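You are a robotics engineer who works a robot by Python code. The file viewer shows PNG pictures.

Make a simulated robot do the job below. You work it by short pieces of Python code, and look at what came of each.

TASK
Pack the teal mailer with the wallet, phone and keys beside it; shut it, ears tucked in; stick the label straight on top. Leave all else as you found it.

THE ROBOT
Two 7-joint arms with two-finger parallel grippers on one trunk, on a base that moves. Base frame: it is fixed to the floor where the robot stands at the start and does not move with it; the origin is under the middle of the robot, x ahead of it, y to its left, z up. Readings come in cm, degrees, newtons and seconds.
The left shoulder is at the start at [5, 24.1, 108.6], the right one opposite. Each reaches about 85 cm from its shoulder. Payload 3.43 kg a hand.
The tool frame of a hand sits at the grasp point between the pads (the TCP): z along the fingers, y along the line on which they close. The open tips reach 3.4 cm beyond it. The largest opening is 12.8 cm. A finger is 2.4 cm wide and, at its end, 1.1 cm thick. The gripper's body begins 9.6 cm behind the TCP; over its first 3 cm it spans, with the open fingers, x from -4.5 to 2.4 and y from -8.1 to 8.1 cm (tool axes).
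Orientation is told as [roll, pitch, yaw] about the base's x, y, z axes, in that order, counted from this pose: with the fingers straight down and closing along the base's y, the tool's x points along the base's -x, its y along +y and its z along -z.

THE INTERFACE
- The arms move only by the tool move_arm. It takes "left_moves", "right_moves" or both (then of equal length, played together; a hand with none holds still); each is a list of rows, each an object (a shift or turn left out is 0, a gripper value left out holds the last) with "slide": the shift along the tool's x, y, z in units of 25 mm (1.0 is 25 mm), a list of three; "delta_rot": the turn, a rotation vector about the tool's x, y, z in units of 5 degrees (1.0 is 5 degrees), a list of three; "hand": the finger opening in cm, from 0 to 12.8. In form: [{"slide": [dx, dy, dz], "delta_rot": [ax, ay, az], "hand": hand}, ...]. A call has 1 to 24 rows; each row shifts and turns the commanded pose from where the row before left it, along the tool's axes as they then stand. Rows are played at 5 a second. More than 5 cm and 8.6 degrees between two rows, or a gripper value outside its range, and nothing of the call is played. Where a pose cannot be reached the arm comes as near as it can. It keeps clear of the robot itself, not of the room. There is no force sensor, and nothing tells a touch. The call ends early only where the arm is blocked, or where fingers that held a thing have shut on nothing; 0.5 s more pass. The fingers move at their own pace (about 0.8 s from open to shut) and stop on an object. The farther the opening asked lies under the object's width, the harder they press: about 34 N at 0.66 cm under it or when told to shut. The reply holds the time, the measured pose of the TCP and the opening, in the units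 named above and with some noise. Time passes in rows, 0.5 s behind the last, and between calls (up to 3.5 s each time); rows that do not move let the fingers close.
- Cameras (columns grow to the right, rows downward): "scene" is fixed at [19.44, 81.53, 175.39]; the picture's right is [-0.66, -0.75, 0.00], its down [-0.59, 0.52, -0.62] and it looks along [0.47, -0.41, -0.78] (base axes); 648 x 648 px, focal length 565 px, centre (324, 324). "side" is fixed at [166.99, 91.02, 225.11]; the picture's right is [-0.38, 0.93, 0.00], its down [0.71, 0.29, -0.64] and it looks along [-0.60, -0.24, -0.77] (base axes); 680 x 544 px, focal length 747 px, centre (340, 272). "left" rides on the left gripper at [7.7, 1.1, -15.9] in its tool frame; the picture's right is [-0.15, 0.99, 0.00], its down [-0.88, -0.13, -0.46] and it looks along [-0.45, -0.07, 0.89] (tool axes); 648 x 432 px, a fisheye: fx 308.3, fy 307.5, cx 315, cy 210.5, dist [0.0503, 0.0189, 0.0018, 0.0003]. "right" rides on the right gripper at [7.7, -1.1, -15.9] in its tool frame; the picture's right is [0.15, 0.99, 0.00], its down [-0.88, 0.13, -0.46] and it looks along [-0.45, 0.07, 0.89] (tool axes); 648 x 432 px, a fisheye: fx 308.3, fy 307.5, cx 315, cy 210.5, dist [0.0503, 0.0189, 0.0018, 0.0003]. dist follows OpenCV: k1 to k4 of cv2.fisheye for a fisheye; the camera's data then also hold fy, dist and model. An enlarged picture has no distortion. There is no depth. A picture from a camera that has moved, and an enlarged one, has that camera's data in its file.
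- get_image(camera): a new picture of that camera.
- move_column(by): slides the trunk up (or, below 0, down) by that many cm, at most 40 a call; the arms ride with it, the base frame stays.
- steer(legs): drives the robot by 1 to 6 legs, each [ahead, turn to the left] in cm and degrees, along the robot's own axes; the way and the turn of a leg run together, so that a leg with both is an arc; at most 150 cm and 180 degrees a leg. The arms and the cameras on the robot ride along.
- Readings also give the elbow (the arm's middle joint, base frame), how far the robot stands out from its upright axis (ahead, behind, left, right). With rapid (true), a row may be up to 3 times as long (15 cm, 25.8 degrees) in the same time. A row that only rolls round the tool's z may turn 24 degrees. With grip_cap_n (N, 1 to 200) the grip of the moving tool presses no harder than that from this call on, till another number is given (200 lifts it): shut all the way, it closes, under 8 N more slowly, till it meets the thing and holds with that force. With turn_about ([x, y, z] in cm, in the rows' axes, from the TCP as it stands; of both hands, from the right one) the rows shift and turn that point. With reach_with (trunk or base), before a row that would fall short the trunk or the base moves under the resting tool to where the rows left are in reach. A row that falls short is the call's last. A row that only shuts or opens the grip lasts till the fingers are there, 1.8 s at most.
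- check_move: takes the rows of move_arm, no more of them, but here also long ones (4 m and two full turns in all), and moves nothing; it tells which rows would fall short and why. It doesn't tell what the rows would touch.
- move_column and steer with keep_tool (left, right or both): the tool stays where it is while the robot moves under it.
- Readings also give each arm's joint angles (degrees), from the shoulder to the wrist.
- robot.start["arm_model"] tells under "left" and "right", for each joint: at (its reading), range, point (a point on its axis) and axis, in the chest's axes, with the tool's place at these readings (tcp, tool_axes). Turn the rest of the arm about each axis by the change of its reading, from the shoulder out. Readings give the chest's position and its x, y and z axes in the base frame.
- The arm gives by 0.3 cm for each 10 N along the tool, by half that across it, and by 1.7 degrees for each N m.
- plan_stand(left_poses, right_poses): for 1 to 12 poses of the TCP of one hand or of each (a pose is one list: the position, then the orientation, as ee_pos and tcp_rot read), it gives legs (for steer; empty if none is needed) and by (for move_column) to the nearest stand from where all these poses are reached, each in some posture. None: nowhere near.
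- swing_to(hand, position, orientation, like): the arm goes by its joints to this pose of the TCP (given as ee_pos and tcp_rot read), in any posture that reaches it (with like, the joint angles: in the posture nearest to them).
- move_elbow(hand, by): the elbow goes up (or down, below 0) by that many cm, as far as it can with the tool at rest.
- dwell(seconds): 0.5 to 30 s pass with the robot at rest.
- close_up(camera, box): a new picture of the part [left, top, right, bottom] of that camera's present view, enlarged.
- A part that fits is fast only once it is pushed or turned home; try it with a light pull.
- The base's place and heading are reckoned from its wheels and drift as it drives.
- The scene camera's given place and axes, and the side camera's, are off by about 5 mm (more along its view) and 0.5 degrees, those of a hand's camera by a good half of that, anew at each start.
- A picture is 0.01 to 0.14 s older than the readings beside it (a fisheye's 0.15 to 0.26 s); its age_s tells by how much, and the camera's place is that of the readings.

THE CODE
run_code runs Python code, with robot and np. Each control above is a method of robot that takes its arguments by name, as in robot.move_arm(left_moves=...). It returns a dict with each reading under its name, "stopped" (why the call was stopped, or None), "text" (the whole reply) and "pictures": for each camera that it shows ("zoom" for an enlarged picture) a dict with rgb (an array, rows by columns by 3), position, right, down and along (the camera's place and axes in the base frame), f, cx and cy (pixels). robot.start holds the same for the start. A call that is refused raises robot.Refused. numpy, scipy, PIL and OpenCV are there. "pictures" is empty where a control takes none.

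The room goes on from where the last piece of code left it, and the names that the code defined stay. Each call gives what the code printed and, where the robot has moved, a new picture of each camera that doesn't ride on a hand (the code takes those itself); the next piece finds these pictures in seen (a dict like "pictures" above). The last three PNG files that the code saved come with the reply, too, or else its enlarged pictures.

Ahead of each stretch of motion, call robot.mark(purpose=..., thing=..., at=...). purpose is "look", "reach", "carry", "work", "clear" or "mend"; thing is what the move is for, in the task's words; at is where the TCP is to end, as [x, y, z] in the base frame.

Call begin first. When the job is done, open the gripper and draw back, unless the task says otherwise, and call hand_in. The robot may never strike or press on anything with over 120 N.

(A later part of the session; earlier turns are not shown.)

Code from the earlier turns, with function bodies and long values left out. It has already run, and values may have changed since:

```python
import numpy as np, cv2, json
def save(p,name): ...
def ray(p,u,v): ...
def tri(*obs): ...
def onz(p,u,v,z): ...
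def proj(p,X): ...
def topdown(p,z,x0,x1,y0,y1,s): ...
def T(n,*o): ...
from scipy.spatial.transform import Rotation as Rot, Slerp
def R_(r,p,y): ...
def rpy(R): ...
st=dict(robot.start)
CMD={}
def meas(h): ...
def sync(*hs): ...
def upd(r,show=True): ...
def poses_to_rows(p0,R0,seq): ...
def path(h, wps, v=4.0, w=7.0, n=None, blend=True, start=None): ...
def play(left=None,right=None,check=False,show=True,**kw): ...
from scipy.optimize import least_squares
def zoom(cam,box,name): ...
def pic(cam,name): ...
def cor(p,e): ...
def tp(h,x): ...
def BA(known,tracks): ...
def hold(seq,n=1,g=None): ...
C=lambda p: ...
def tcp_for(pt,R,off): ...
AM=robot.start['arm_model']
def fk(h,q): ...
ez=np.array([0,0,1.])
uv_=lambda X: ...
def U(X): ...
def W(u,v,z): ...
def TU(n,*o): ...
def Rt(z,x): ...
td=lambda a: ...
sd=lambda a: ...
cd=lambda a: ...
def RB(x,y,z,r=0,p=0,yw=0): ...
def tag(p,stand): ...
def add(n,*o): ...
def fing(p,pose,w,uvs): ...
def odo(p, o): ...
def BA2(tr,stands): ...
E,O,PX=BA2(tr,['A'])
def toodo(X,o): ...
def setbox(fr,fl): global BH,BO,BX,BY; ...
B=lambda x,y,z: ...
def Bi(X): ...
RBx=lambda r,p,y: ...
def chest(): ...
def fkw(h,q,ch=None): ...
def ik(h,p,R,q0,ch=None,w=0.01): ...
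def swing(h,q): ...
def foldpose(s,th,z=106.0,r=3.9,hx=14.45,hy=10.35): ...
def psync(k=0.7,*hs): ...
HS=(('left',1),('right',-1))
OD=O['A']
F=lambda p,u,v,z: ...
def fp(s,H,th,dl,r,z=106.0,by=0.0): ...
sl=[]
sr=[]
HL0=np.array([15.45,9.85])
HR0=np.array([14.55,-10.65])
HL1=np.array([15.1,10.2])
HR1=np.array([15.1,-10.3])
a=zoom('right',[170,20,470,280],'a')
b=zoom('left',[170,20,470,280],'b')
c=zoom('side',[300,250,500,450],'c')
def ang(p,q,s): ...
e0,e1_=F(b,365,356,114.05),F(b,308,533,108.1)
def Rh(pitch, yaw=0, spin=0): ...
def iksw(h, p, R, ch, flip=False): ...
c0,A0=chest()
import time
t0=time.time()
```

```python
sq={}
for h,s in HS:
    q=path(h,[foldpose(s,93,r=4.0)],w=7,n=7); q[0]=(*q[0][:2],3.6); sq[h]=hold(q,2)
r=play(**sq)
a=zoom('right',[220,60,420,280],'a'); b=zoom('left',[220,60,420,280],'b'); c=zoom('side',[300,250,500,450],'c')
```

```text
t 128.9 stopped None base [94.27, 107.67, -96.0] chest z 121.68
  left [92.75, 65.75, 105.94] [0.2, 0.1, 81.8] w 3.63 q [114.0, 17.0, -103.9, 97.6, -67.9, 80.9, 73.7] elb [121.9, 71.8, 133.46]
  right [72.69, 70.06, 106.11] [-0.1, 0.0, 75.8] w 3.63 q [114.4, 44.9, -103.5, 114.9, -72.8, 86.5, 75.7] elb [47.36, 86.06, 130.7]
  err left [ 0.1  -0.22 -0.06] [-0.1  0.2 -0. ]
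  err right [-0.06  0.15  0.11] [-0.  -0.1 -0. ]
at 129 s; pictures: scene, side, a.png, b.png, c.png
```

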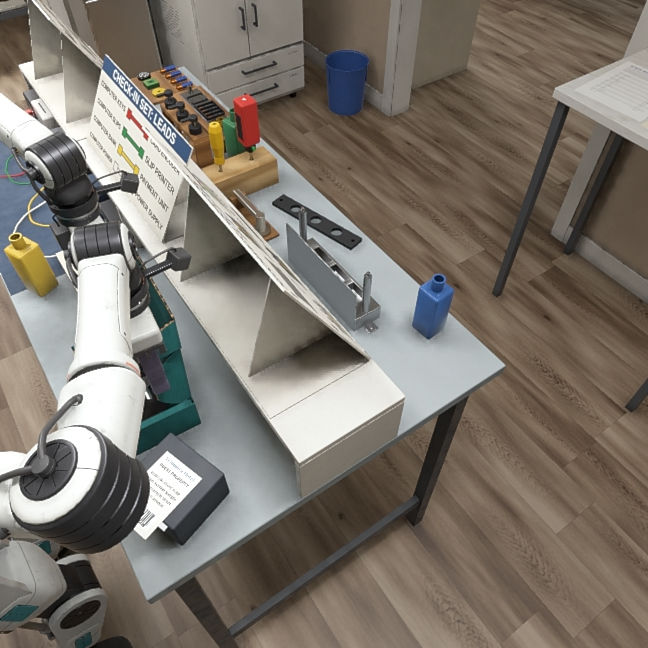

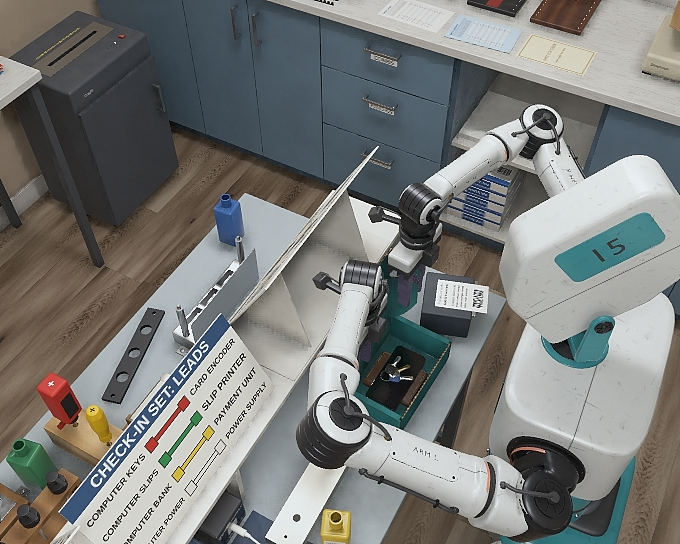

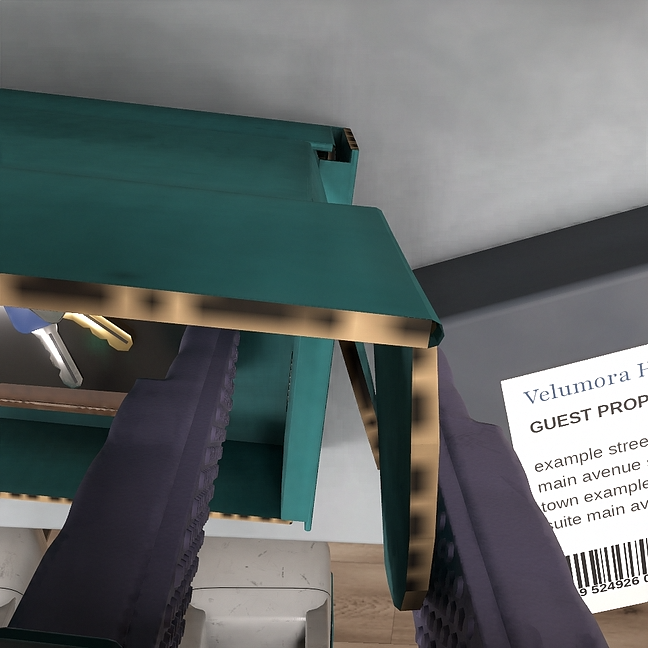

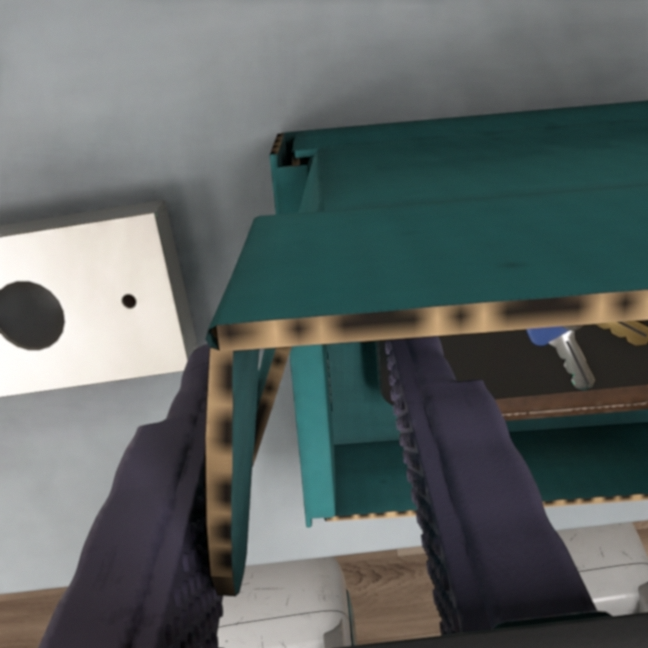

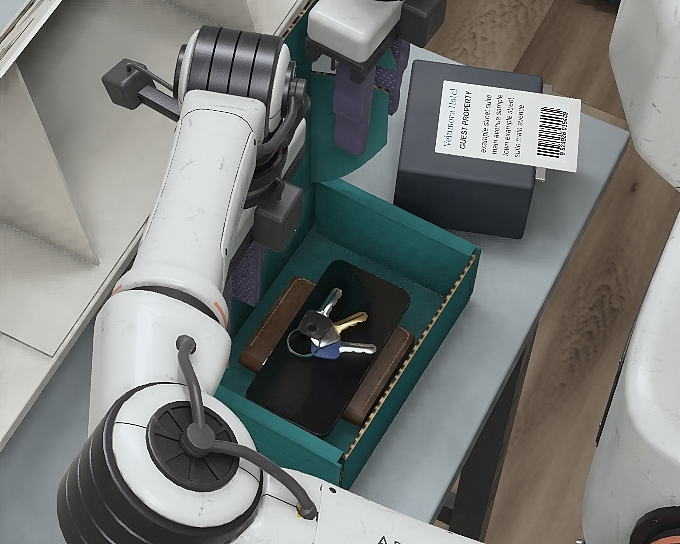

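```python
print('front R',F(a,311,530,93.03),'front L',F(b,306,527,93.03),'back R',F(a,358,151,93),'back L',F(b,271,156,93))
print('inner wall R',F(a,281,518,93.03),'L',F(b,336,515,93.03),'front wall end R',F(a,293,522,92.7),'L',F(b,325,518,92.7))
print('ear R root',F(a,426,348,114.05),'low outer',F(a,382,210,107.5),'tip',F(a,408,609,108.1),'dust',F(a,346,343,106),F(a,380,466,105.2))
print('ear L root',F(b,221,351,114.05),'low outer',F(b,254,218,107.5),'tip',F(b,226,593,108.1),'dust',F(b,284,350,106),F(b,252,460,105.2))
print('flap top',F(a,0,289,114.05),F(a,430,333,114.05),F(b,647,303,114.05))
print('outer pads',Bi(tp('left',(-1.2,-1.82,0))),Bi(tp('right',(-1.2,1.82,0))))
zoom('right',[295,150,345,250],'a2'); zoom('right',[305,85,350,130],'b2')
```

```text
front R [ -0.11 -11.22  93.03] front L [ 0.36 11.44 93.03] back R [ 14.41 -11.4   93.  ] back L [14.83 11.16 93.  ]
inner wall R [ 0.34 -9.96 93.03] L [ 0.81 10.16 93.03] front wall end R [-1.000e-02 -1.047e+01  9.270e+01] L [ 0.51 10.63 92.7 ]
ear R root [ 15.21 -10.93 114.05] low outer [ 15.25 -11.01 107.5 ] tip [  7.72 -12.47 108.1 ] dust [ 12.39 -10.78 106.  ] [  9.35 -11.9  105.2 ]
ear L root [ 15.62  10.64 114.05] low outer [ 15.65  10.71 107.5 ] tip [  8.34  12.18 108.1 ] dust [ 12.7   10.57 106.  ] [  9.86  11.65 105.2 ]
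flap top [ 15.42  -7.02 114.05] [ 15.36 -10.96 114.05] [ 15.72   6.43 114.05]
outer pads [  9.36  12.04 105.93] [  9.03 -11.98 106.11]
at 129 s; pictures: a2.png, b2.png
```

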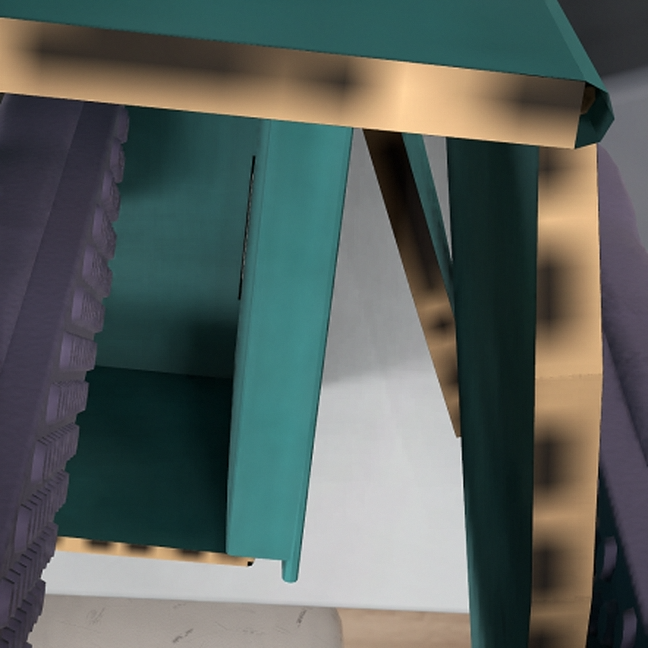

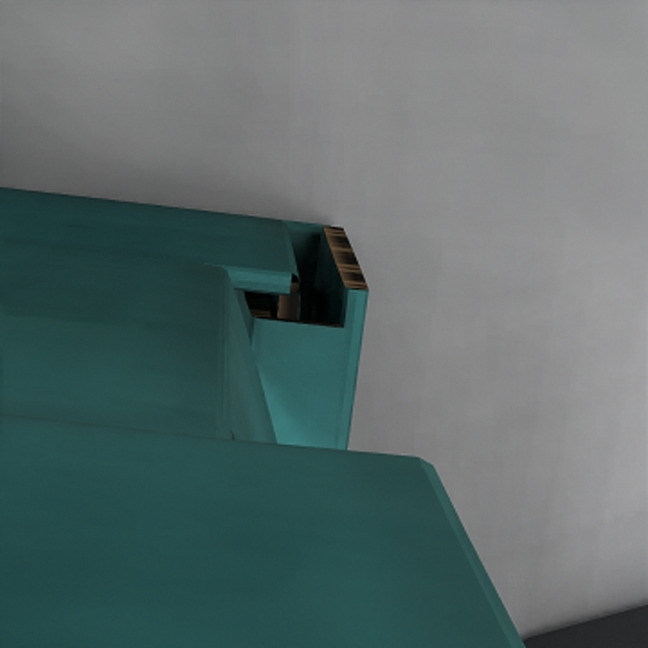

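```python
robot.mark(purpose='work',thing='teal mailer: swing the lid down',at=B(2,10,99).round(1).tolist())
r=upd(robot.steer(legs=[[-17,-7]],keep_tool='both')); print(r['text'][-300:]); sync()
print(Bi(meas('left')[0]),Bi(meas('right')[0]))
a=zoom('right',[220,60,420,280],'a'); b=zoom('left',[220,60,420,280],'b'); c=zoom('side',[300,250,500,450],'c')
```

```text
t 132.9 stopped None base [96.97, 124.01, -103.1] chest z 121.58
  left [92.75, 65.39, 105.92] [0.1, -0.2, 81.5] w 3.63 q [106.5, 10.3, -107.1, 55.5, -68.5, 88.2, 47.1] elb [116.67, 84.03, 129.9]
  right [72.52, 69.65, 106.06] [0.0, -0.1, 75.8] w 3.68 q [104.4, 14.3, -102.3, 56.6, -73.6, 90.7, 42.0] elb [59.95, 97.17, 128.88]
42.0]
right_elbow: [59.95, 97.17, 128.88]
trunk travel left (down, up): [-38.8, 1.3]
robot x, y, heading: [96.97, 124.01, -103.1]
stands out: [68.6, 28.0, 35.0, 36.8]
chest position: [97.26, 123.92, 121.58]
chest axes: [[-0.2281, -0.9736, -0.0001], [0.9736, -0.2281, -0.0001], [0.0001, -0.0001, 1.0]]
[ 11.01  10.36 105.92] [ 10.76 -10.32 106.06]
at 133 s; pictures: scene, side, a.png, b.png, c.png
```

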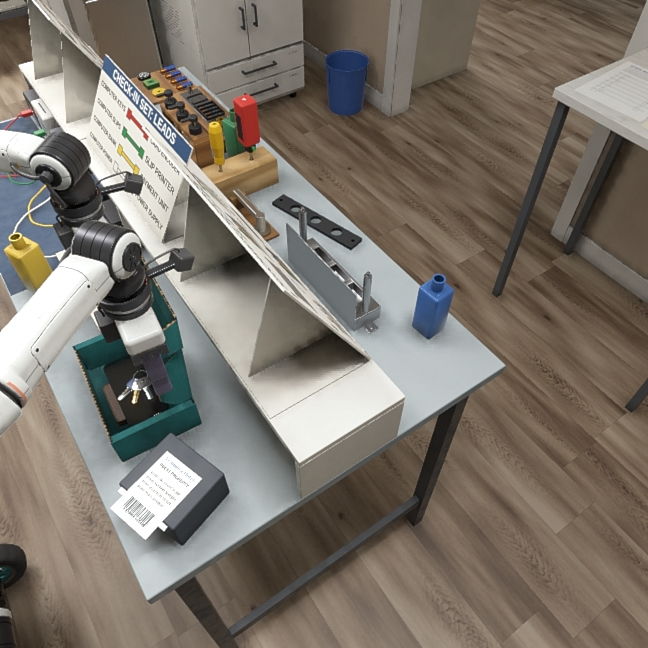

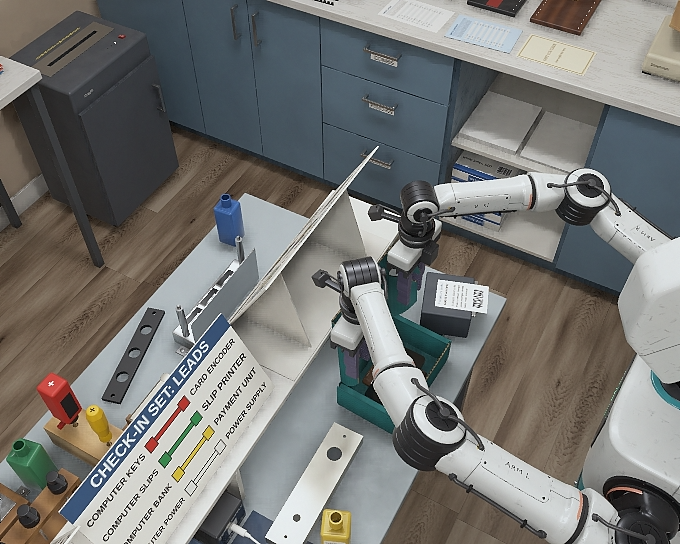

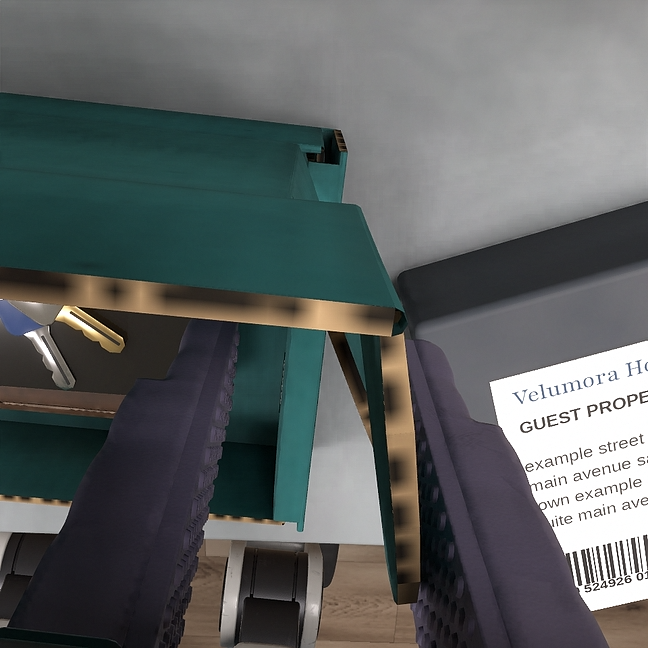

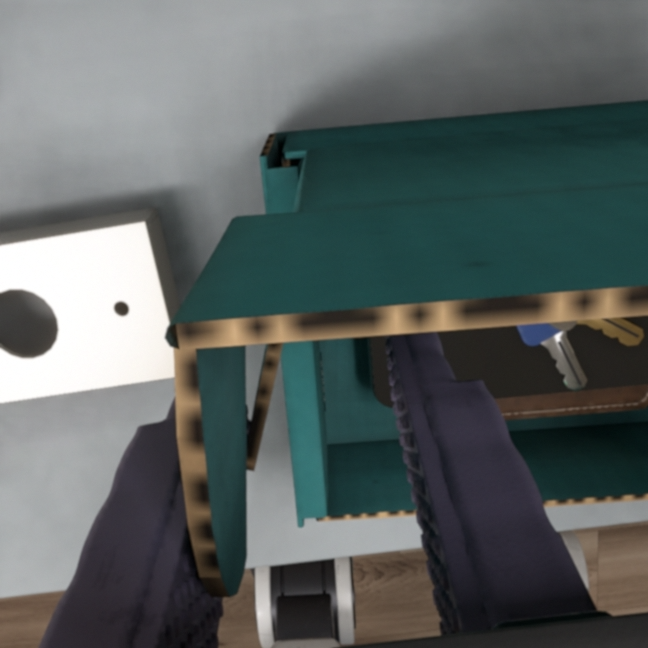

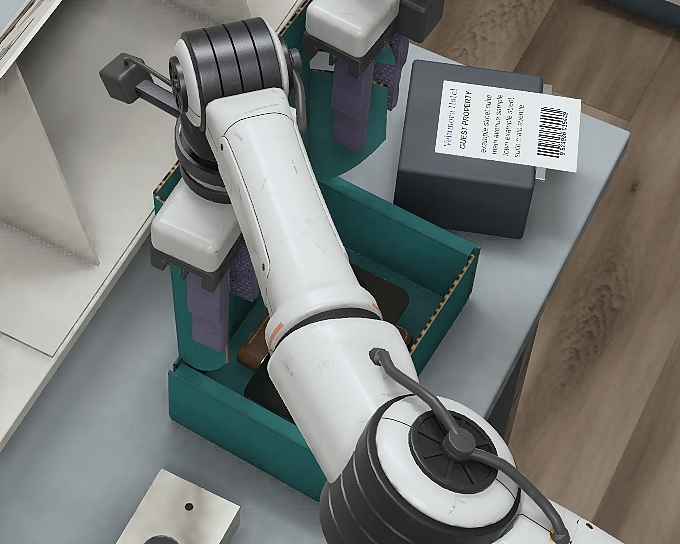

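```python
fr,fl,br,bl=onz(C(a),303,531,93.03),onz(C(b),299,527,93.03),onz(C(a),348,153,93.03),onz(C(b),260,157,93.03)
print([Bi(x) for x in (fr,fl,br,bl)])
def fitbox(obs):
    M=np.array([m for m,_ in obs],float);Pp=np.array([p[:2] for _,p in obs]);mc,pc_=M.mean(0),Pp.mean(0);A=M-mc;Q=Pp-pc_
    th=np.arctan2((A[:,0]*Q[:,1]-A[:,1]*Q[:,0]).sum(),(A*Q).sum());R2=np.array([[np.cos(th),-np.sin(th)],[np.sin(th),np.cos(th)]]);t=pc_-R2@mc
    print('fit res',np.abs(M@R2.T+t-Pp).max().round(2)); return R2,t
def setfit(obs):
    R2,t=fitbox(obs); setbox(np.r_[R2@[0,-11.3]+t,0],np.r_[R2@[0,11.3]+t,0]); print('BO',BO.round(2),'BH',round(BH,2))
setfit([((0,-11.3),fr),((0,11.3),fl),((14.55,-11.3),br),((14.55,11.3),bl)])
def setodo(obs):
    global OD
    R2,t=fitbox([(p[:2],T_) for p,T_ in obs]); cc=np.array([84,72.]); OD=np.r_[R2@cc+t-cc,np.degrees(np.arctan2(R2[1,0],R2[0,0]))]; print('OD',OD.round(2))
setodo([(onz(C(a),489,381,93.36),PX['lTL']),(onz(C(b),121,308.5,88.63),PX['hole'])])
print('front R side cam',F(c,479,247,93.03),'back L',F(c,169,370,93.0))
print('flap top',F(a,390,321,114.05),F(b,180,336,114.05),'low',F(a,359,207,107.5),F(b,234,218,107.5))
print(Bi(meas('left')[0]),Bi(meas('right')[0]),Bi(np.r_[st['robot x, y, heading'][:2],0]))
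HX,HZ=14.4,93.05
def tilt(pose,dl):
    Rr=Rot.from_rotvec(-BY*np.radians(dl)).as_matrix(); hc=B(HX,0,HZ); return hc+Rr@(pose[0]-hc),Rr@pose[1]
base={h:fp(s,(15.2,s*10.35),103,0,4.0,z=106.3) for h,s in HS}
sq={h:path(h,[(*base[h],0.8)],n=3) for h,s in HS}
sq2={h:[(*tilt(base[h],d),None) for d in (2,6,11,16,21,26,31,36,41,45,48)] for h,s in HS}
r=play(**{h:sq[h]+sq2[h] for h in sq},check=True); print(Bi(sq2['left'][-1][0]))
```

```text
[array([  0.2 , -10.94,  93.03]), array([ 0.61, 11.82, 93.03]), array([ 14.73, -11.13,  93.03]), array([15.14, 11.61, 93.03])]
fit res 0.1
BO [85.11 77.72  0.  ] BH -102.16
fit res 0.0
OD [-0.07 -0.58  1.5 ]
front R side cam [ 9.000e-02 -1.120e+01  9.303e+01] back L [14.62 11.33 93.  ]
flap top [ 15.69 -10.81 114.05] [ 15.72  10.85 114.05] low [ 15.49 -10.87 107.5 ] [ 15.52  10.9  107.5 ]
[ 10.45  10.07 105.92] [ 10.54 -10.6  106.06] [-47.75   1.85   0.  ]
every row is in reach
[ 2.48  9.45 99.61]
at 133 s; pictures: scene, side
```

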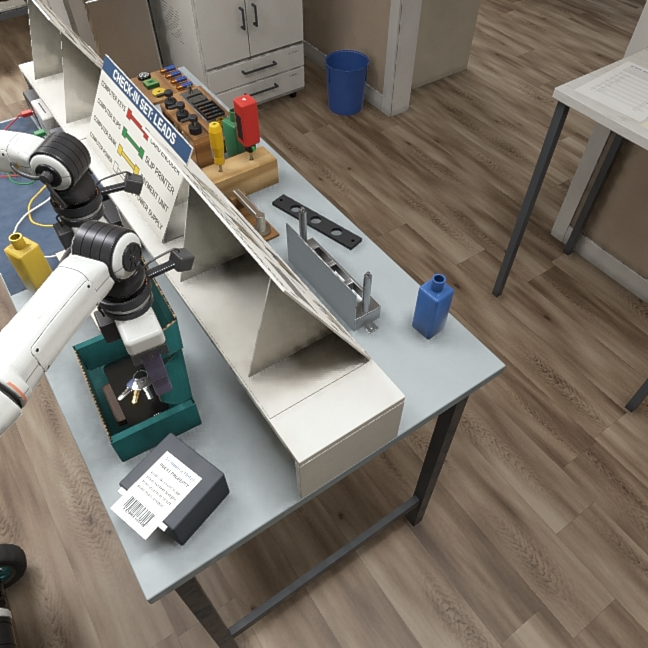

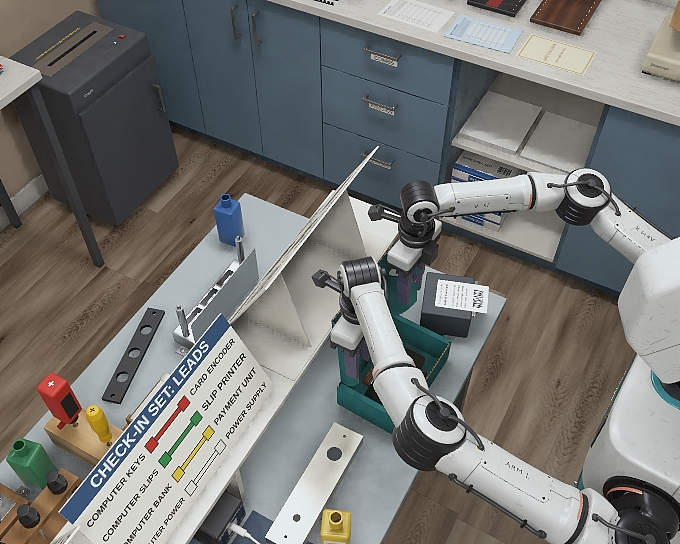

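```python
base={h:fp(s,(15.3,s*10.35),102,1,4.8,z=106.0) for h,s in HS}
r=play(**{h:hold(path(h,[(*base[h],0.8)],n=3),1) for h,s in HS},show=False)
r=play(**{h:[(*tilt(base[h],d),None) for d in (2,6,11,16,21,25,27)] for h,s in HS})
a=zoom('right',[170,20,470,280],'a'); b=zoom('scene',[50,280,240,470],'b'); c=zoom('side',[300,250,500,450],'c')
```

```text
err left [-0.08 -0.04 -0.11] [ 0.3 -0.1 -0.1]
  err right [-0.02 -0.1   0.04] [ 0.3 -0.  -0.2]
t 135.8 stopped None base [96.97, 124.02, -103.1] chest z 121.58
  left [93.03, 70.76, 103.1] [6.6, 26.3, 92.5] w 0.82 q [115.9, 22.5, -116.6, 104.5, -98.3, 64.7, 98.1] elb [123.45, 85.04, 133.77]
  right [74.89, 74.6, 102.96] [-6.7, 26.2, 63.2] w 0.72 q [110.2, 29.8, -110.0, 106.3, -102.8, 68.9, 92.1] elb [53.25, 102.07, 130.53]
  err left [-0.14  0.03  0.23] [-0.   0.1  0.1]
  err right [ 0.01 -0.07  0.09] [-0.  -0.2 -0. ]
at 136 s; pictures: scene, side, a.png, b.png, c.png
```

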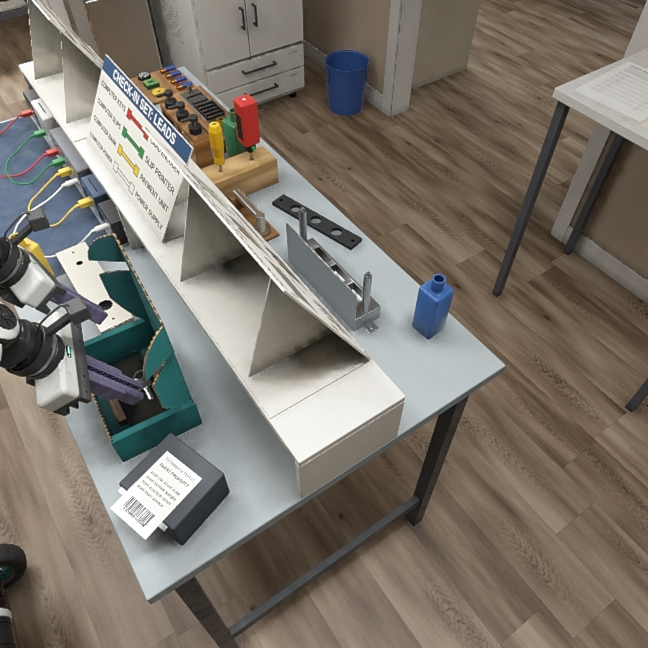

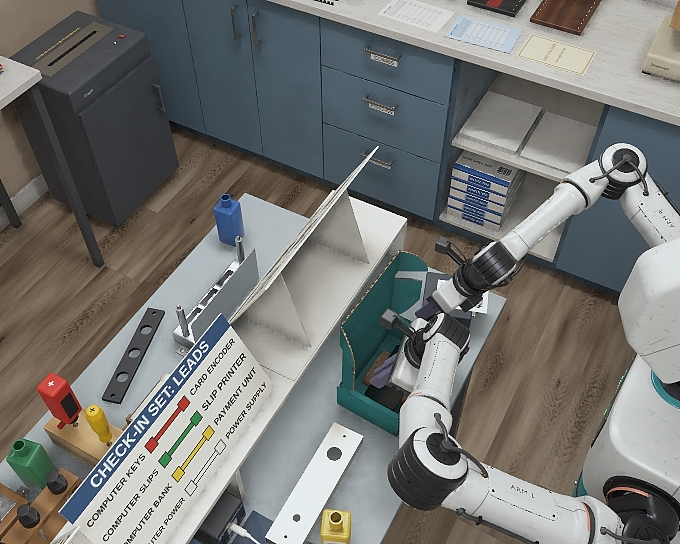

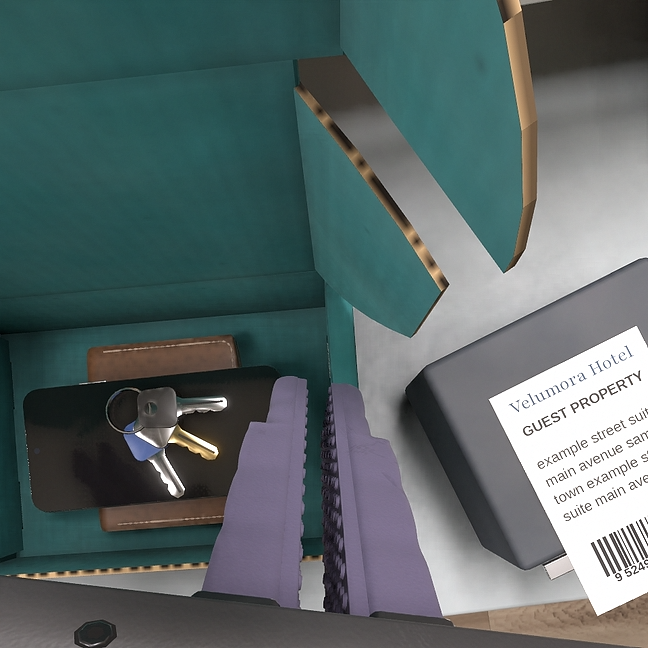

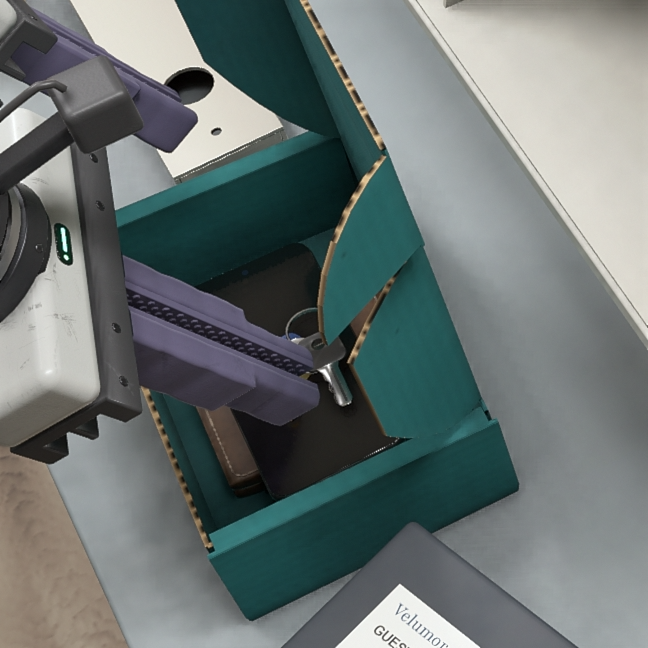

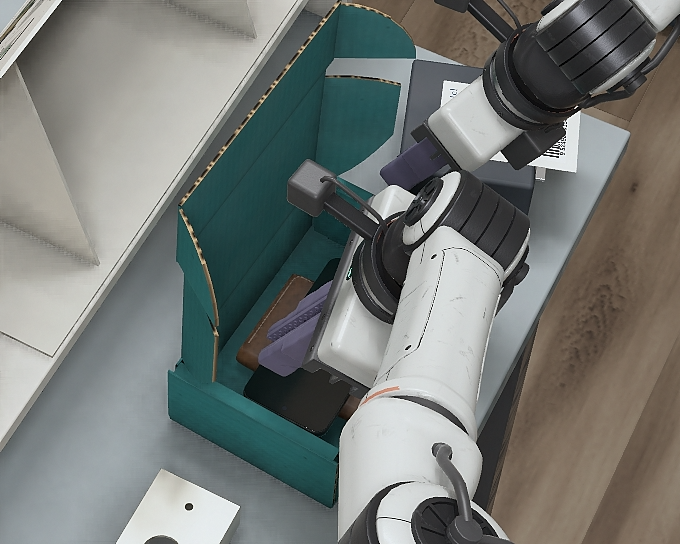

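```python
print('front R',F(b,208,553,93.03),'back R',F(b,497,419,93.03),'back L',F(c,168,371,93.0))
print('flap top R',F(c,340,5,114.05),F(b,384,151,114.05),'L',F(c,180,207,114.05))
print('ear tip R',F(a,508,271,108.1),F(b,326,345,108.1),'root',F(a,343,54,107.5),'dust R',F(a,445,287,105.2),F(a,297,88,106.7),F(a,412,337,99.1))
print('ear tip L',F(c,217,326,108.1),'root',F(c,177,260,107.5),'dust L',F(c,215,381,99.1))
LL=14.65
def hand_R(s,p,tau,sig):
    R=RBx(0,0,s*(180+sig))
    R=Rot.from_rotvec(-s*BX*np.radians(tau)).as_matrix()@R
    return Rot.from_rotvec(-BY*np.radians(p)).as_matrix()@R
def lidf(lam): return -sd(lam)*BX+cd(lam)*ez, -cd(lam)*BX-sd(lam)*ez   # along the lid, into its inner side
from scipy.optimize import brentq
def tipc(s,w,outer): return np.array([-1.2,(-s if outer else s)*w/2,3.4])
def corner(s,lam,p,tau,w,h_o,y_o,b_o,b_i=-0.14,info=False):
    e,n=lidf(lam)
    f=lambda sg:(hand_R(s,p,tau,sg)@(tipc(s,w,1)-tipc(s,w,0)))@n-(b_o-b_i)
    sg=brentq(f,-20,70); R=hand_R(s,p,tau,sg)
    o=B(HX,s*y_o,HZ)+e*h_o+n*b_o; P_=o-R@tipc(s,w,1)
    if info:
        i=P_+R@tipc(s,w,0); hc=B(HX,0,HZ); ed=[o-R[:,2]*k for k in (4,7,10)]
        print('lam',lam,'sig %.0f'%sg,'inner h %.1f y %.1f'%((i-hc)@e,s*Bi(i)[1]),'outer',Bi(o),'shank',[(round((q-hc)@e,1),round(s*Bi(q)[1],1),round((q-hc)@n,1)) for q in map(np.array,ed)].__repr__().replace('np.float64',''),'tcp',Bi(P_))
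    return P_,R
Wd=8.0
K=[(0,6,12,Wd,23.5,15.2,4.6,-1.2),(0,2,12,Wd,10,14.6,4.6,-1.1),(6,5,14,Wd,10,9.5,5.0),(27,21,15,Wd,10,9.5,5.0),(48,35,17,Wd,10.3,9.6,4.9),(62,35,22,Wd,15,11.0,4.4),(78,35,25,Wd,17.8,11.2,3.9),(90,35,25,Wd,18,10.6,3.7)]
for k in K: corner(1,*k,info=True)
pre={h:[(B(4.5,s*11.5,112),hand_R(s,18,5,25),Wd),(B(8,s*12.5,120),hand_R(s,10,9,38))] for h,s in HS}
r=play(**{h:path(h,pre[h]+[corner(s,*k) for k in K]) for h,s in HS},check=True)
```

```text
front R [  0.1  -11.1   93.03] back R [ 14.64 -11.25  93.03] back L [14.63 11.45 93.  ]
flap top R [ 13.8  -10.6  114.05] [ 13.85 -10.72 114.05] L [ 13.9   10.93 114.05]
ear tip R [  8.4  -13.82 108.1 ] [  8.66 -14.11 108.1 ] root [ 13.74 -10.77 107.5 ] dust R [  9.05 -13.13 105.2 ] [ 13.63  -9.67 106.7 ] [  9.12 -13.1   99.1 ]
ear tip L [  8.76  14.32 108.1 ] root [ 14.16  10.91 107.5 ] dust L [ 9.34 13.41 99.1 ]
lam 0 sig 48 inner h 25.2 y 10.0 outer [  9.8   15.2  116.55] shank [((27.4), (16.0), (5.0)), ((30.3), (16.7), (5.3)), ((33.2), (17.3), (5.6))] tcp [ 13.17  14.16 120.62]
lam 0 sig 46 inner h 11.4 y 9.2 outer [  9.8   14.6  103.05] shank [((13.9), (15.4), (4.7)), ((16.8), (16.1), (4.8)), ((19.8), (16.7), (4.9))] tcp [ 13.37  13.43 106.9 ]
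lam 6 sig 40 inner h 11.4 y 3.5 outer [  8.38   9.5  102.47] shank [((13.9), (10.5), (4.9)), ((16.8), (11.2), (4.9)), ((19.7), (11.9), (4.8))] tcp [ 11.51   8.08 106.62]
lam 27 sig 39 inner h 11.1 y 3.5 outer [ 5.41  9.5  99.69] shank [((13.8), (10.5), (4.6)), ((16.7), (11.3), (4.3)), ((19.6), (12.1), (4.0))] tcp [  7.22   8.09 104.56]
lam 48 sig 36 inner h 11.1 y 3.4 outer [ 3.47  9.6  96.3 ] shank [((14.0), (10.8), (4.0)), ((16.8), (11.6), (3.4)), ((19.6), (12.5), (2.7))] tcp [  3.91   8.19 101.48]
lam 62 sig 28 inner h 15.7 y 4.5 outer [-0.91 11.   96.21] shank [((18.3), (12.5), (2.7)), ((20.8), (13.6), (1.5)), ((23.3), (14.8), (0.2))] tcp [ -0.95   9.52 101.38]
lam 78 sig 18 inner h 18.4 y 4.3 outer [-3.82 11.2  92.94] shank [((20.5), (12.9), (1.4)), ((22.4), (14.2), (-0.4)), ((24.4), (15.4), (-2.3))] tcp [-4.45  9.54 98.02]
lam 90 sig 15 inner h 18.2 y 3.6 outer [-3.6  10.6  89.35] shank [((20.1), (12.3), (0.7)), ((21.6), (13.6), (-1.5)), ((23.2), (14.8), (-3.7))] tcp [-4.45  8.8  94.36]
every row is in reach
at 136 s; pictures: scene, side
```

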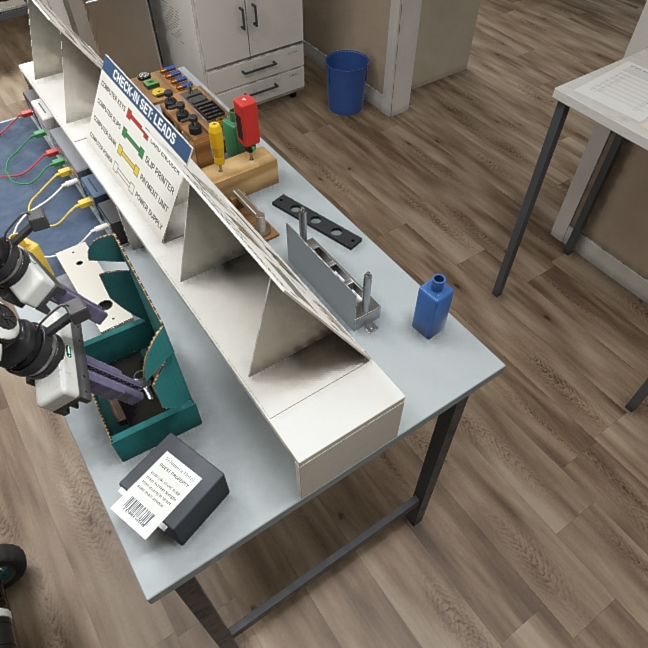

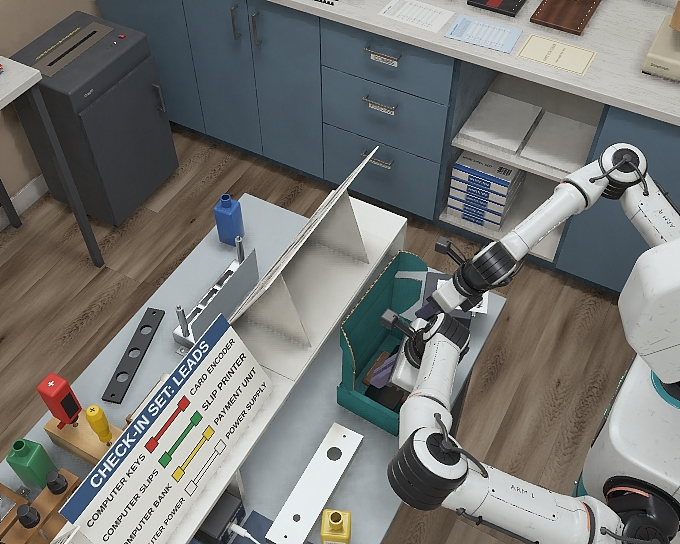

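```python
K[0]=(2,6,12,Wd,23.3,15.3,4.4,-1.1); K[1]=(2,3,12,Wd,10,14.5,4.6,-0.9)
robot.mark(purpose='mend',thing='teal mailer: take lid and flaps anew',at=corner(1,*K[1])[0].round(1).tolist())
r=play(**{h:path(h,pre[h]+[corner(s,*k) for k in K[:2]],v=3.3,w=6) for h,s in HS})
zoom('scene',[50,240,260,450],'a')
if not r['stopped']:
    robot.mark(purpose='work',thing='teal mailer: fold the flaps in and swing the lid down',at=corner(1,*K[-1])[0].round(1).tolist())
    r=play(**{h:path(h,[corner(s,3,3,13,Wd,10,12,4.9,-0.4),corner(s,*K[2])],v=1.3) for h,s in HS})
    b=zoom('scene',[50,260,260,470],'b'); c=zoom('side',[300,250,500,450],'c')
```

```text
t 138.9 stopped None base [96.97, 124.02, -103.1] chest z 121.57
  left [95.22, 62.4, 107.0] [10.9, -6.1, 120.6] w 8.02 q [107.1, 20.1, -107.4, 58.5, -62.6, 79.5, 79.5] elb [121.54, 83.39, 129.72]
  right [69.6, 67.68, 106.84] [-10.9, -5.9, 35.1] w 8.02 q [103.8, 21.7, -101.3, 56.3, -67.6, 83.2, 75.5] elb [56.7, 98.63, 128.22]
  err left [-0.06  0.05  0.18] [-0.   0.1  0. ]
  err right [ 0.1  -0.23  0.02] [-0.2  0.1  0. ]
t 140.7 stopped None base [96.97, 124.02, -103.1] chest z 121.57
  left [90.76, 64.53, 106.46] [13.6, -5.1, 117.1] w 8.1 q [107.0, 18.0, -106.2, 63.5, -64.0, 74.9, 82.7] elb [120.43, 83.69, 129.97]
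  right [74.51, 67.98, 106.73] [-13.7, -4.9, 38.9] w 8.1 q [103.8, 20.8, -100.2, 63.1, -68.8, 78.7, 79.1] elb [57.32, 98.29, 128.54]
  err left [ 0.18 -0.23 -0.16] [ 0.3 -0.3  0.7]
  err right [-0.27 -0.19  0.11] [ 0.2  0.3 -0.4]
at 141 s; pictures: scene, side, a.png, b.png, c.png
```

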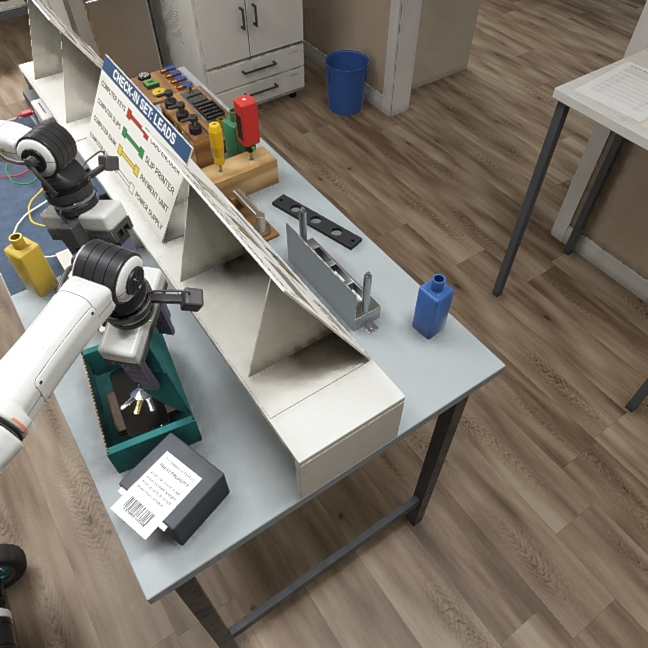

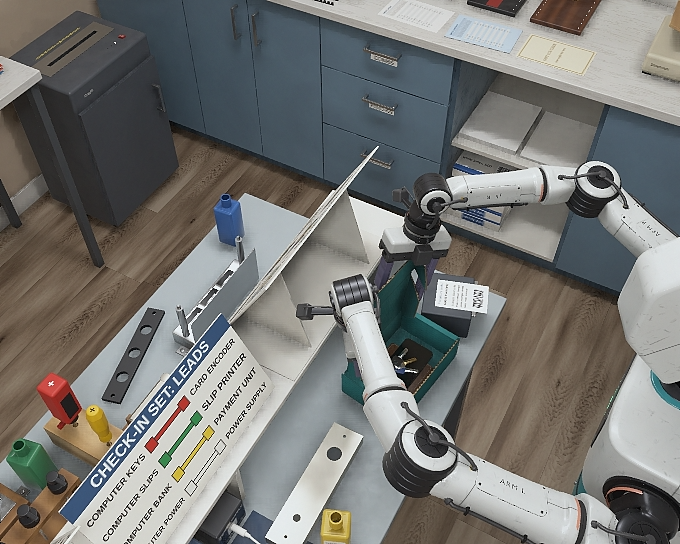

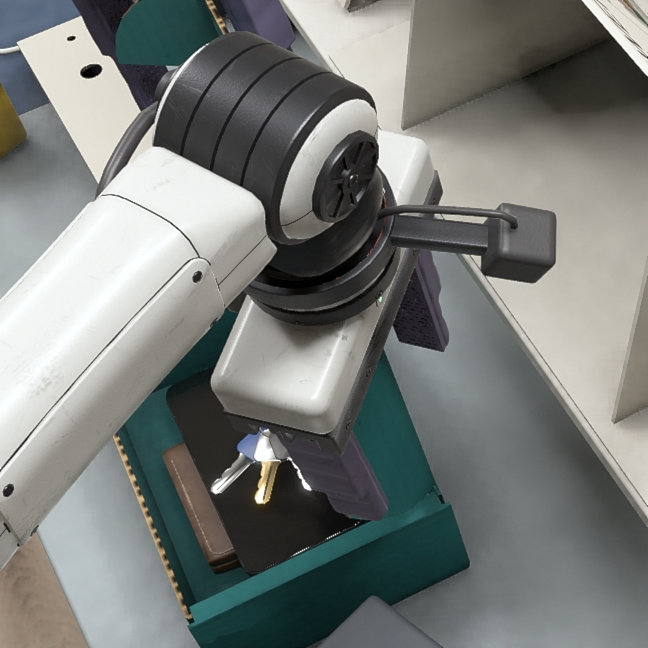

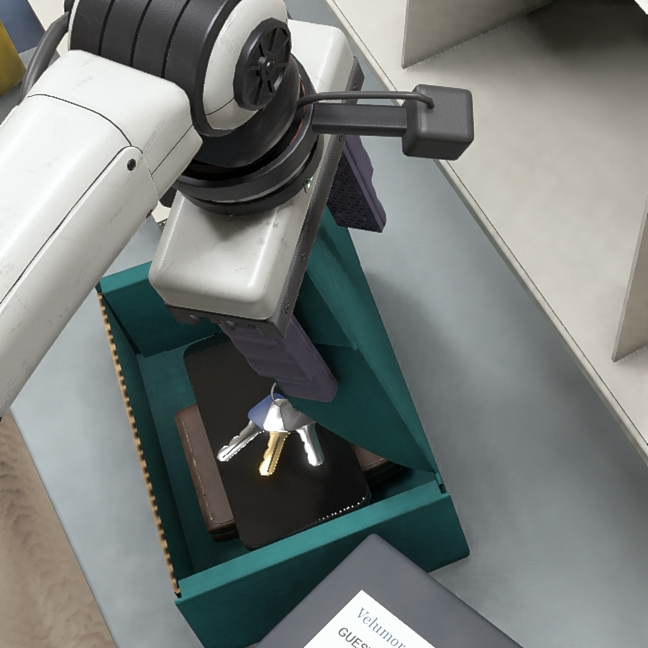

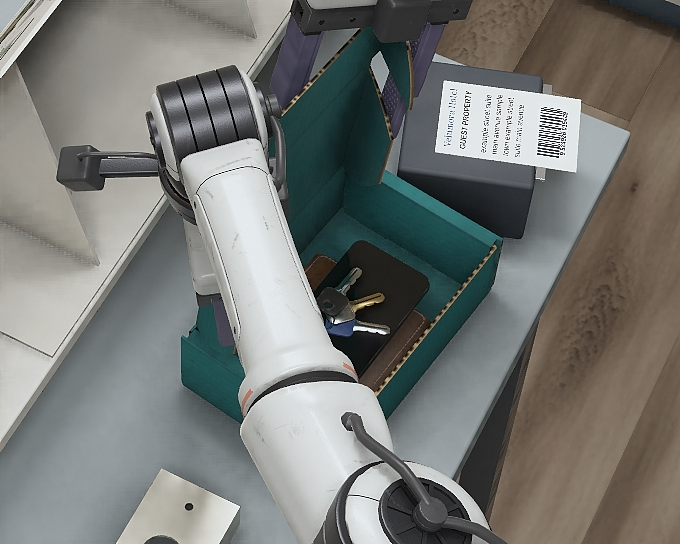

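```python
def TF(n,*o):
    X,e=tri(*[(C(p) if p['cam'] in('scene','side') else odo(C(p),OD),u,v) for p,u,v in o]); X=toodo(X,OD); print(n,Bi(X),e); return X
TF('front R',(b,175,600),(c,503,240)); TF('back R inner',(b,433,482),(c,344,168))
print('front L',F(b,97,284,93.03),'back L',F(c,181,339,93.0),'bottom back L',F(c,181,385,85.95),'bottom back R',F(b,469,554,85.95),'back R',F(b,451,492,93.0))
a=zoom('right',[150,0,490,290],'a'); a2=zoom('left',[150,0,490,290],'a2'); zoom('side',[380,245,470,320],'a3')
```

```text
front R [ -1.16 -12.84  92.99] 0.03
back R inner [ 13.01 -12.72  92.32] 0.09
front L [ 1.04  9.17 93.03] back L [15.31  8.55 93.  ] bottom back L [15.4   8.41 85.95] bottom back R [ 13.29 -14.13  85.95] back R [ 13.47 -14.23  93.  ]
at 141 s; pictures: a.png, a2.png, a3.png
```

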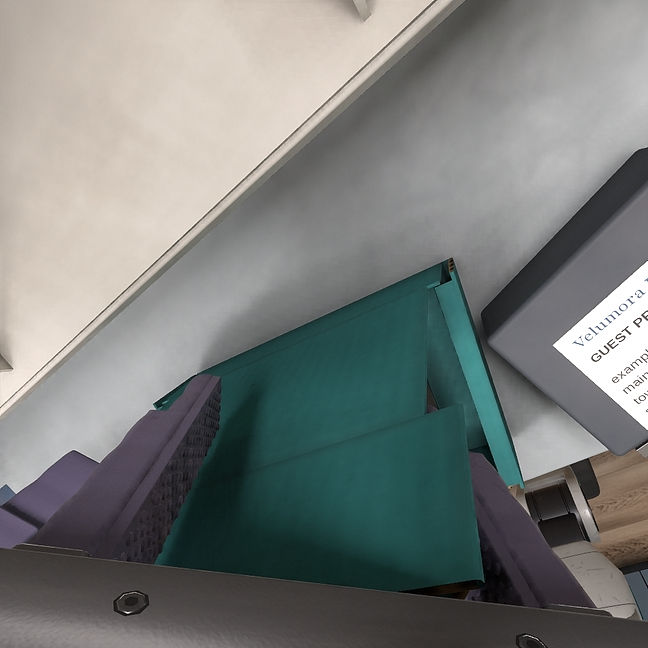

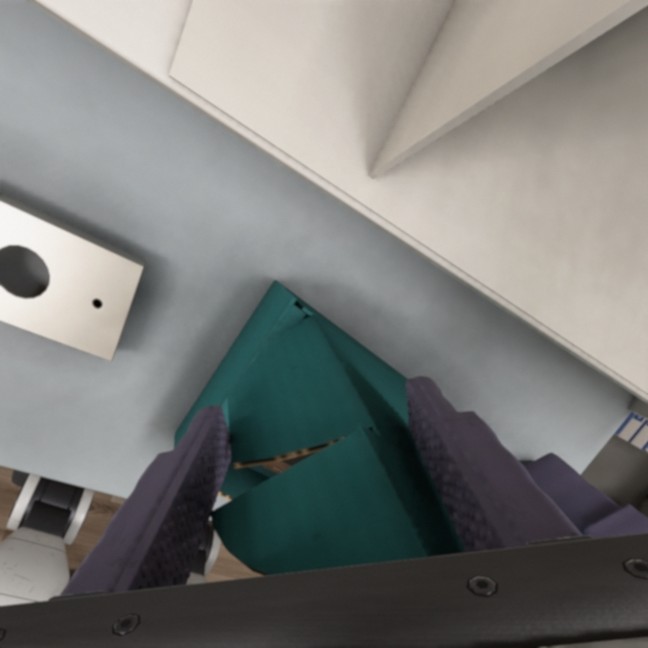

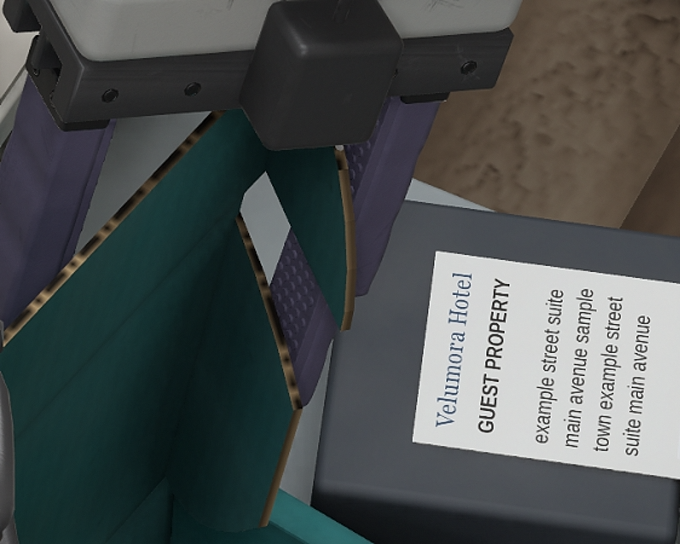

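```python
obs=[((0,-11.3),[-1.16,-12.84]),((14.55,-11.3),[13.4,-14.2]),((14.55,11.3),[15.35,8.48]),((14.55,-11.3),F(a,456,272,93.03)),((14.55,11.3),F(a2,297,298,93.03))]
print(obs); R2,t2=fitbox(obs); yw=np.degrees(np.arctan2(R2[1,0],R2[0,0])); print(t2,yw)
loc=lambda q:np.r_[R2.T@(q[:2]-t2),q[2]].round(2)
print('flap top R',loc(F(a,478,586,114.0)),'ear low R',loc(F(a,464,404,107.5)),'ear low L',loc(F(a2,366,428,107.5)),'ear tip L',loc(F(a2,211,515,107.8)),'dust tip L',loc(F(a2,231,467,105)))
for h,s in HS: print(h,'outer',loc(Bi(tp(h,tipc(s,8.1,1)))),'inner',loc(Bi(tp(h,tipc(s,8.1,0)))))
print('label TL',F(a,553,346,93.36),Bi(toodo(PX['lTL'],OD)),'disp corner',F(a,481,313,85.95))
```

```text
[((0, -11.3), [-1.16, -12.84]), ((14.55, -11.3), [13.4, -14.2]), ((14.55, 11.3), [15.35, 8.48]), ((14.55, -11.3), array([ 13.09, -14.58,  93.03])), ((14.55, 11.3), array([15.34,  7.77, 93.03]))]
fit res 0.38
[-0.16832945 -1.71731669] -5.456885292275367
flap top R [ 11.6  -10.84 114.  ] ear low R [ 12.69 -11.08 107.5 ] ear low L [ 12.78  10.36 107.5 ] ear tip L [  7.16  13.37 107.8 ] dust tip L [  7.94  12.71 105.  ]
left outer [  7.54  12.23 102.33] inner [ 13.2    6.75 104.22]
right outer [  9.47  -7.17 102.59] inner [ 13.95  -0.7  104.5 ]
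label TL [  7.05 -17.56  93.36] [  7.34 -17.42  93.36] disp corner [  8.84 -14.66  85.95]
at 141 s; pictures: none, as the robot has not moved
```

```python
def back(pose):
    q=loc(Bi(pose[0])); return B(*q),Rot.from_euler('z',-yw,degrees=True).as_matrix()@pose[1]
def arc(s,th,lam=6,r=4.5): return corner(s,lam,min(lam,5),14,Wd,10,9.87+r*cd(th),r*sd(th))
robot.mark(purpose='mend',thing='teal mailer: back to its place, left flaps anew',at=arc(1,95)[0].round(1).tolist())
sl=path('left',[back(CMD['left'])],n=4)
sr=path('right',[arc(-1,88,7.5,4.6)],n=4)
sl+=path('left',[corner(1,4,4,13,Wd,10,14.6,5.2,-0.6),corner(1,4,4,14,Wd,10,14.2,3.6,-0.2)],n=5,start=sl[-1][:2])
sr+=path('right',[arc(-1,70,4),arc(-1,62,4)],n=5,start=sr[-1][:2])
r=play(left=sl,right=sr)
a2=zoom('left',[150,0,490,290],'a2'); b=zoom('scene',[50,260,260,470],'b'); c=zoom('side',[300,250,500,450],'c')
```

```text
t 142.3 stopped stopped in row 7 (left hand): the held thing left the tool; the commanded pose is now the measured one base [96.97, 124.02, -103.1] chest z 121.57
  left [95.22, 63.12, 106.87] [12.4, -5.8, 119.2] w 9.38 q [107.3, 22.9, -106.5, 63.7, -63.7, 77.3, 80.3] elb [123.18, 83.88, 129.84]
  right [73.55, 67.6, 106.77] [-13.8, -4.1, 45.0] w 8.03 q [103.1, 20.5, -99.3, 59.9, -68.5, 80.5, 70.3] elb [57.28, 98.63, 128.45]
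t: 142.3
left_ee_pos: [95.22, 63.12, 106.87]
left_tcp_rot: [12.4, -5.8, 119.2]
left_gripper_width: 9.38
left_joint angles: [107.3, 22.9, -106.5, 63.7, -63.7, 77.3, 80.3]
left_elbow: [123.18, 83.88, 129.84]
right_ee_pos: [73.55, 67.6, 106.77]
right_tcp_rot: [-13.8, -4.1, 45.0]
right_gripper_width: 8.03
right_joint angles: [103.1, 20.5, -99.3, 59.9, -68.5, 80.5, 70.3]
right_elbow: [57.28, 98.63, 128.45]
left joints allow a turn about the tool's z of: [250.0, -100.0]
right joints allow a turn about the tool's z of: [120.0, -240.0]
trunk travel left (down, up): [-38.8, 1.3]
robot x, y, heading: [96.97, 124.02, -103.1]
stands out: [68.5, 28.0, 41.5, 39.9]
chest position: [97.23, 123.93, 121.57]
chest axes: [[-0.2281, -0.9736, -0.0002], [0.9736, -0.2281, 0.0003], [-0.0003, -0.0001, 1.0]]
stopped in row 7 (left hand): the held thing left the tool; the commanded pose is now the measured one
  err left [0. 0. 0.] [0. 0. 0.]
  err right [0. 0. 0.] [0. 0. 0.]
at 143 s; pictures: scene, side, a2.png, b.png, c.png
```

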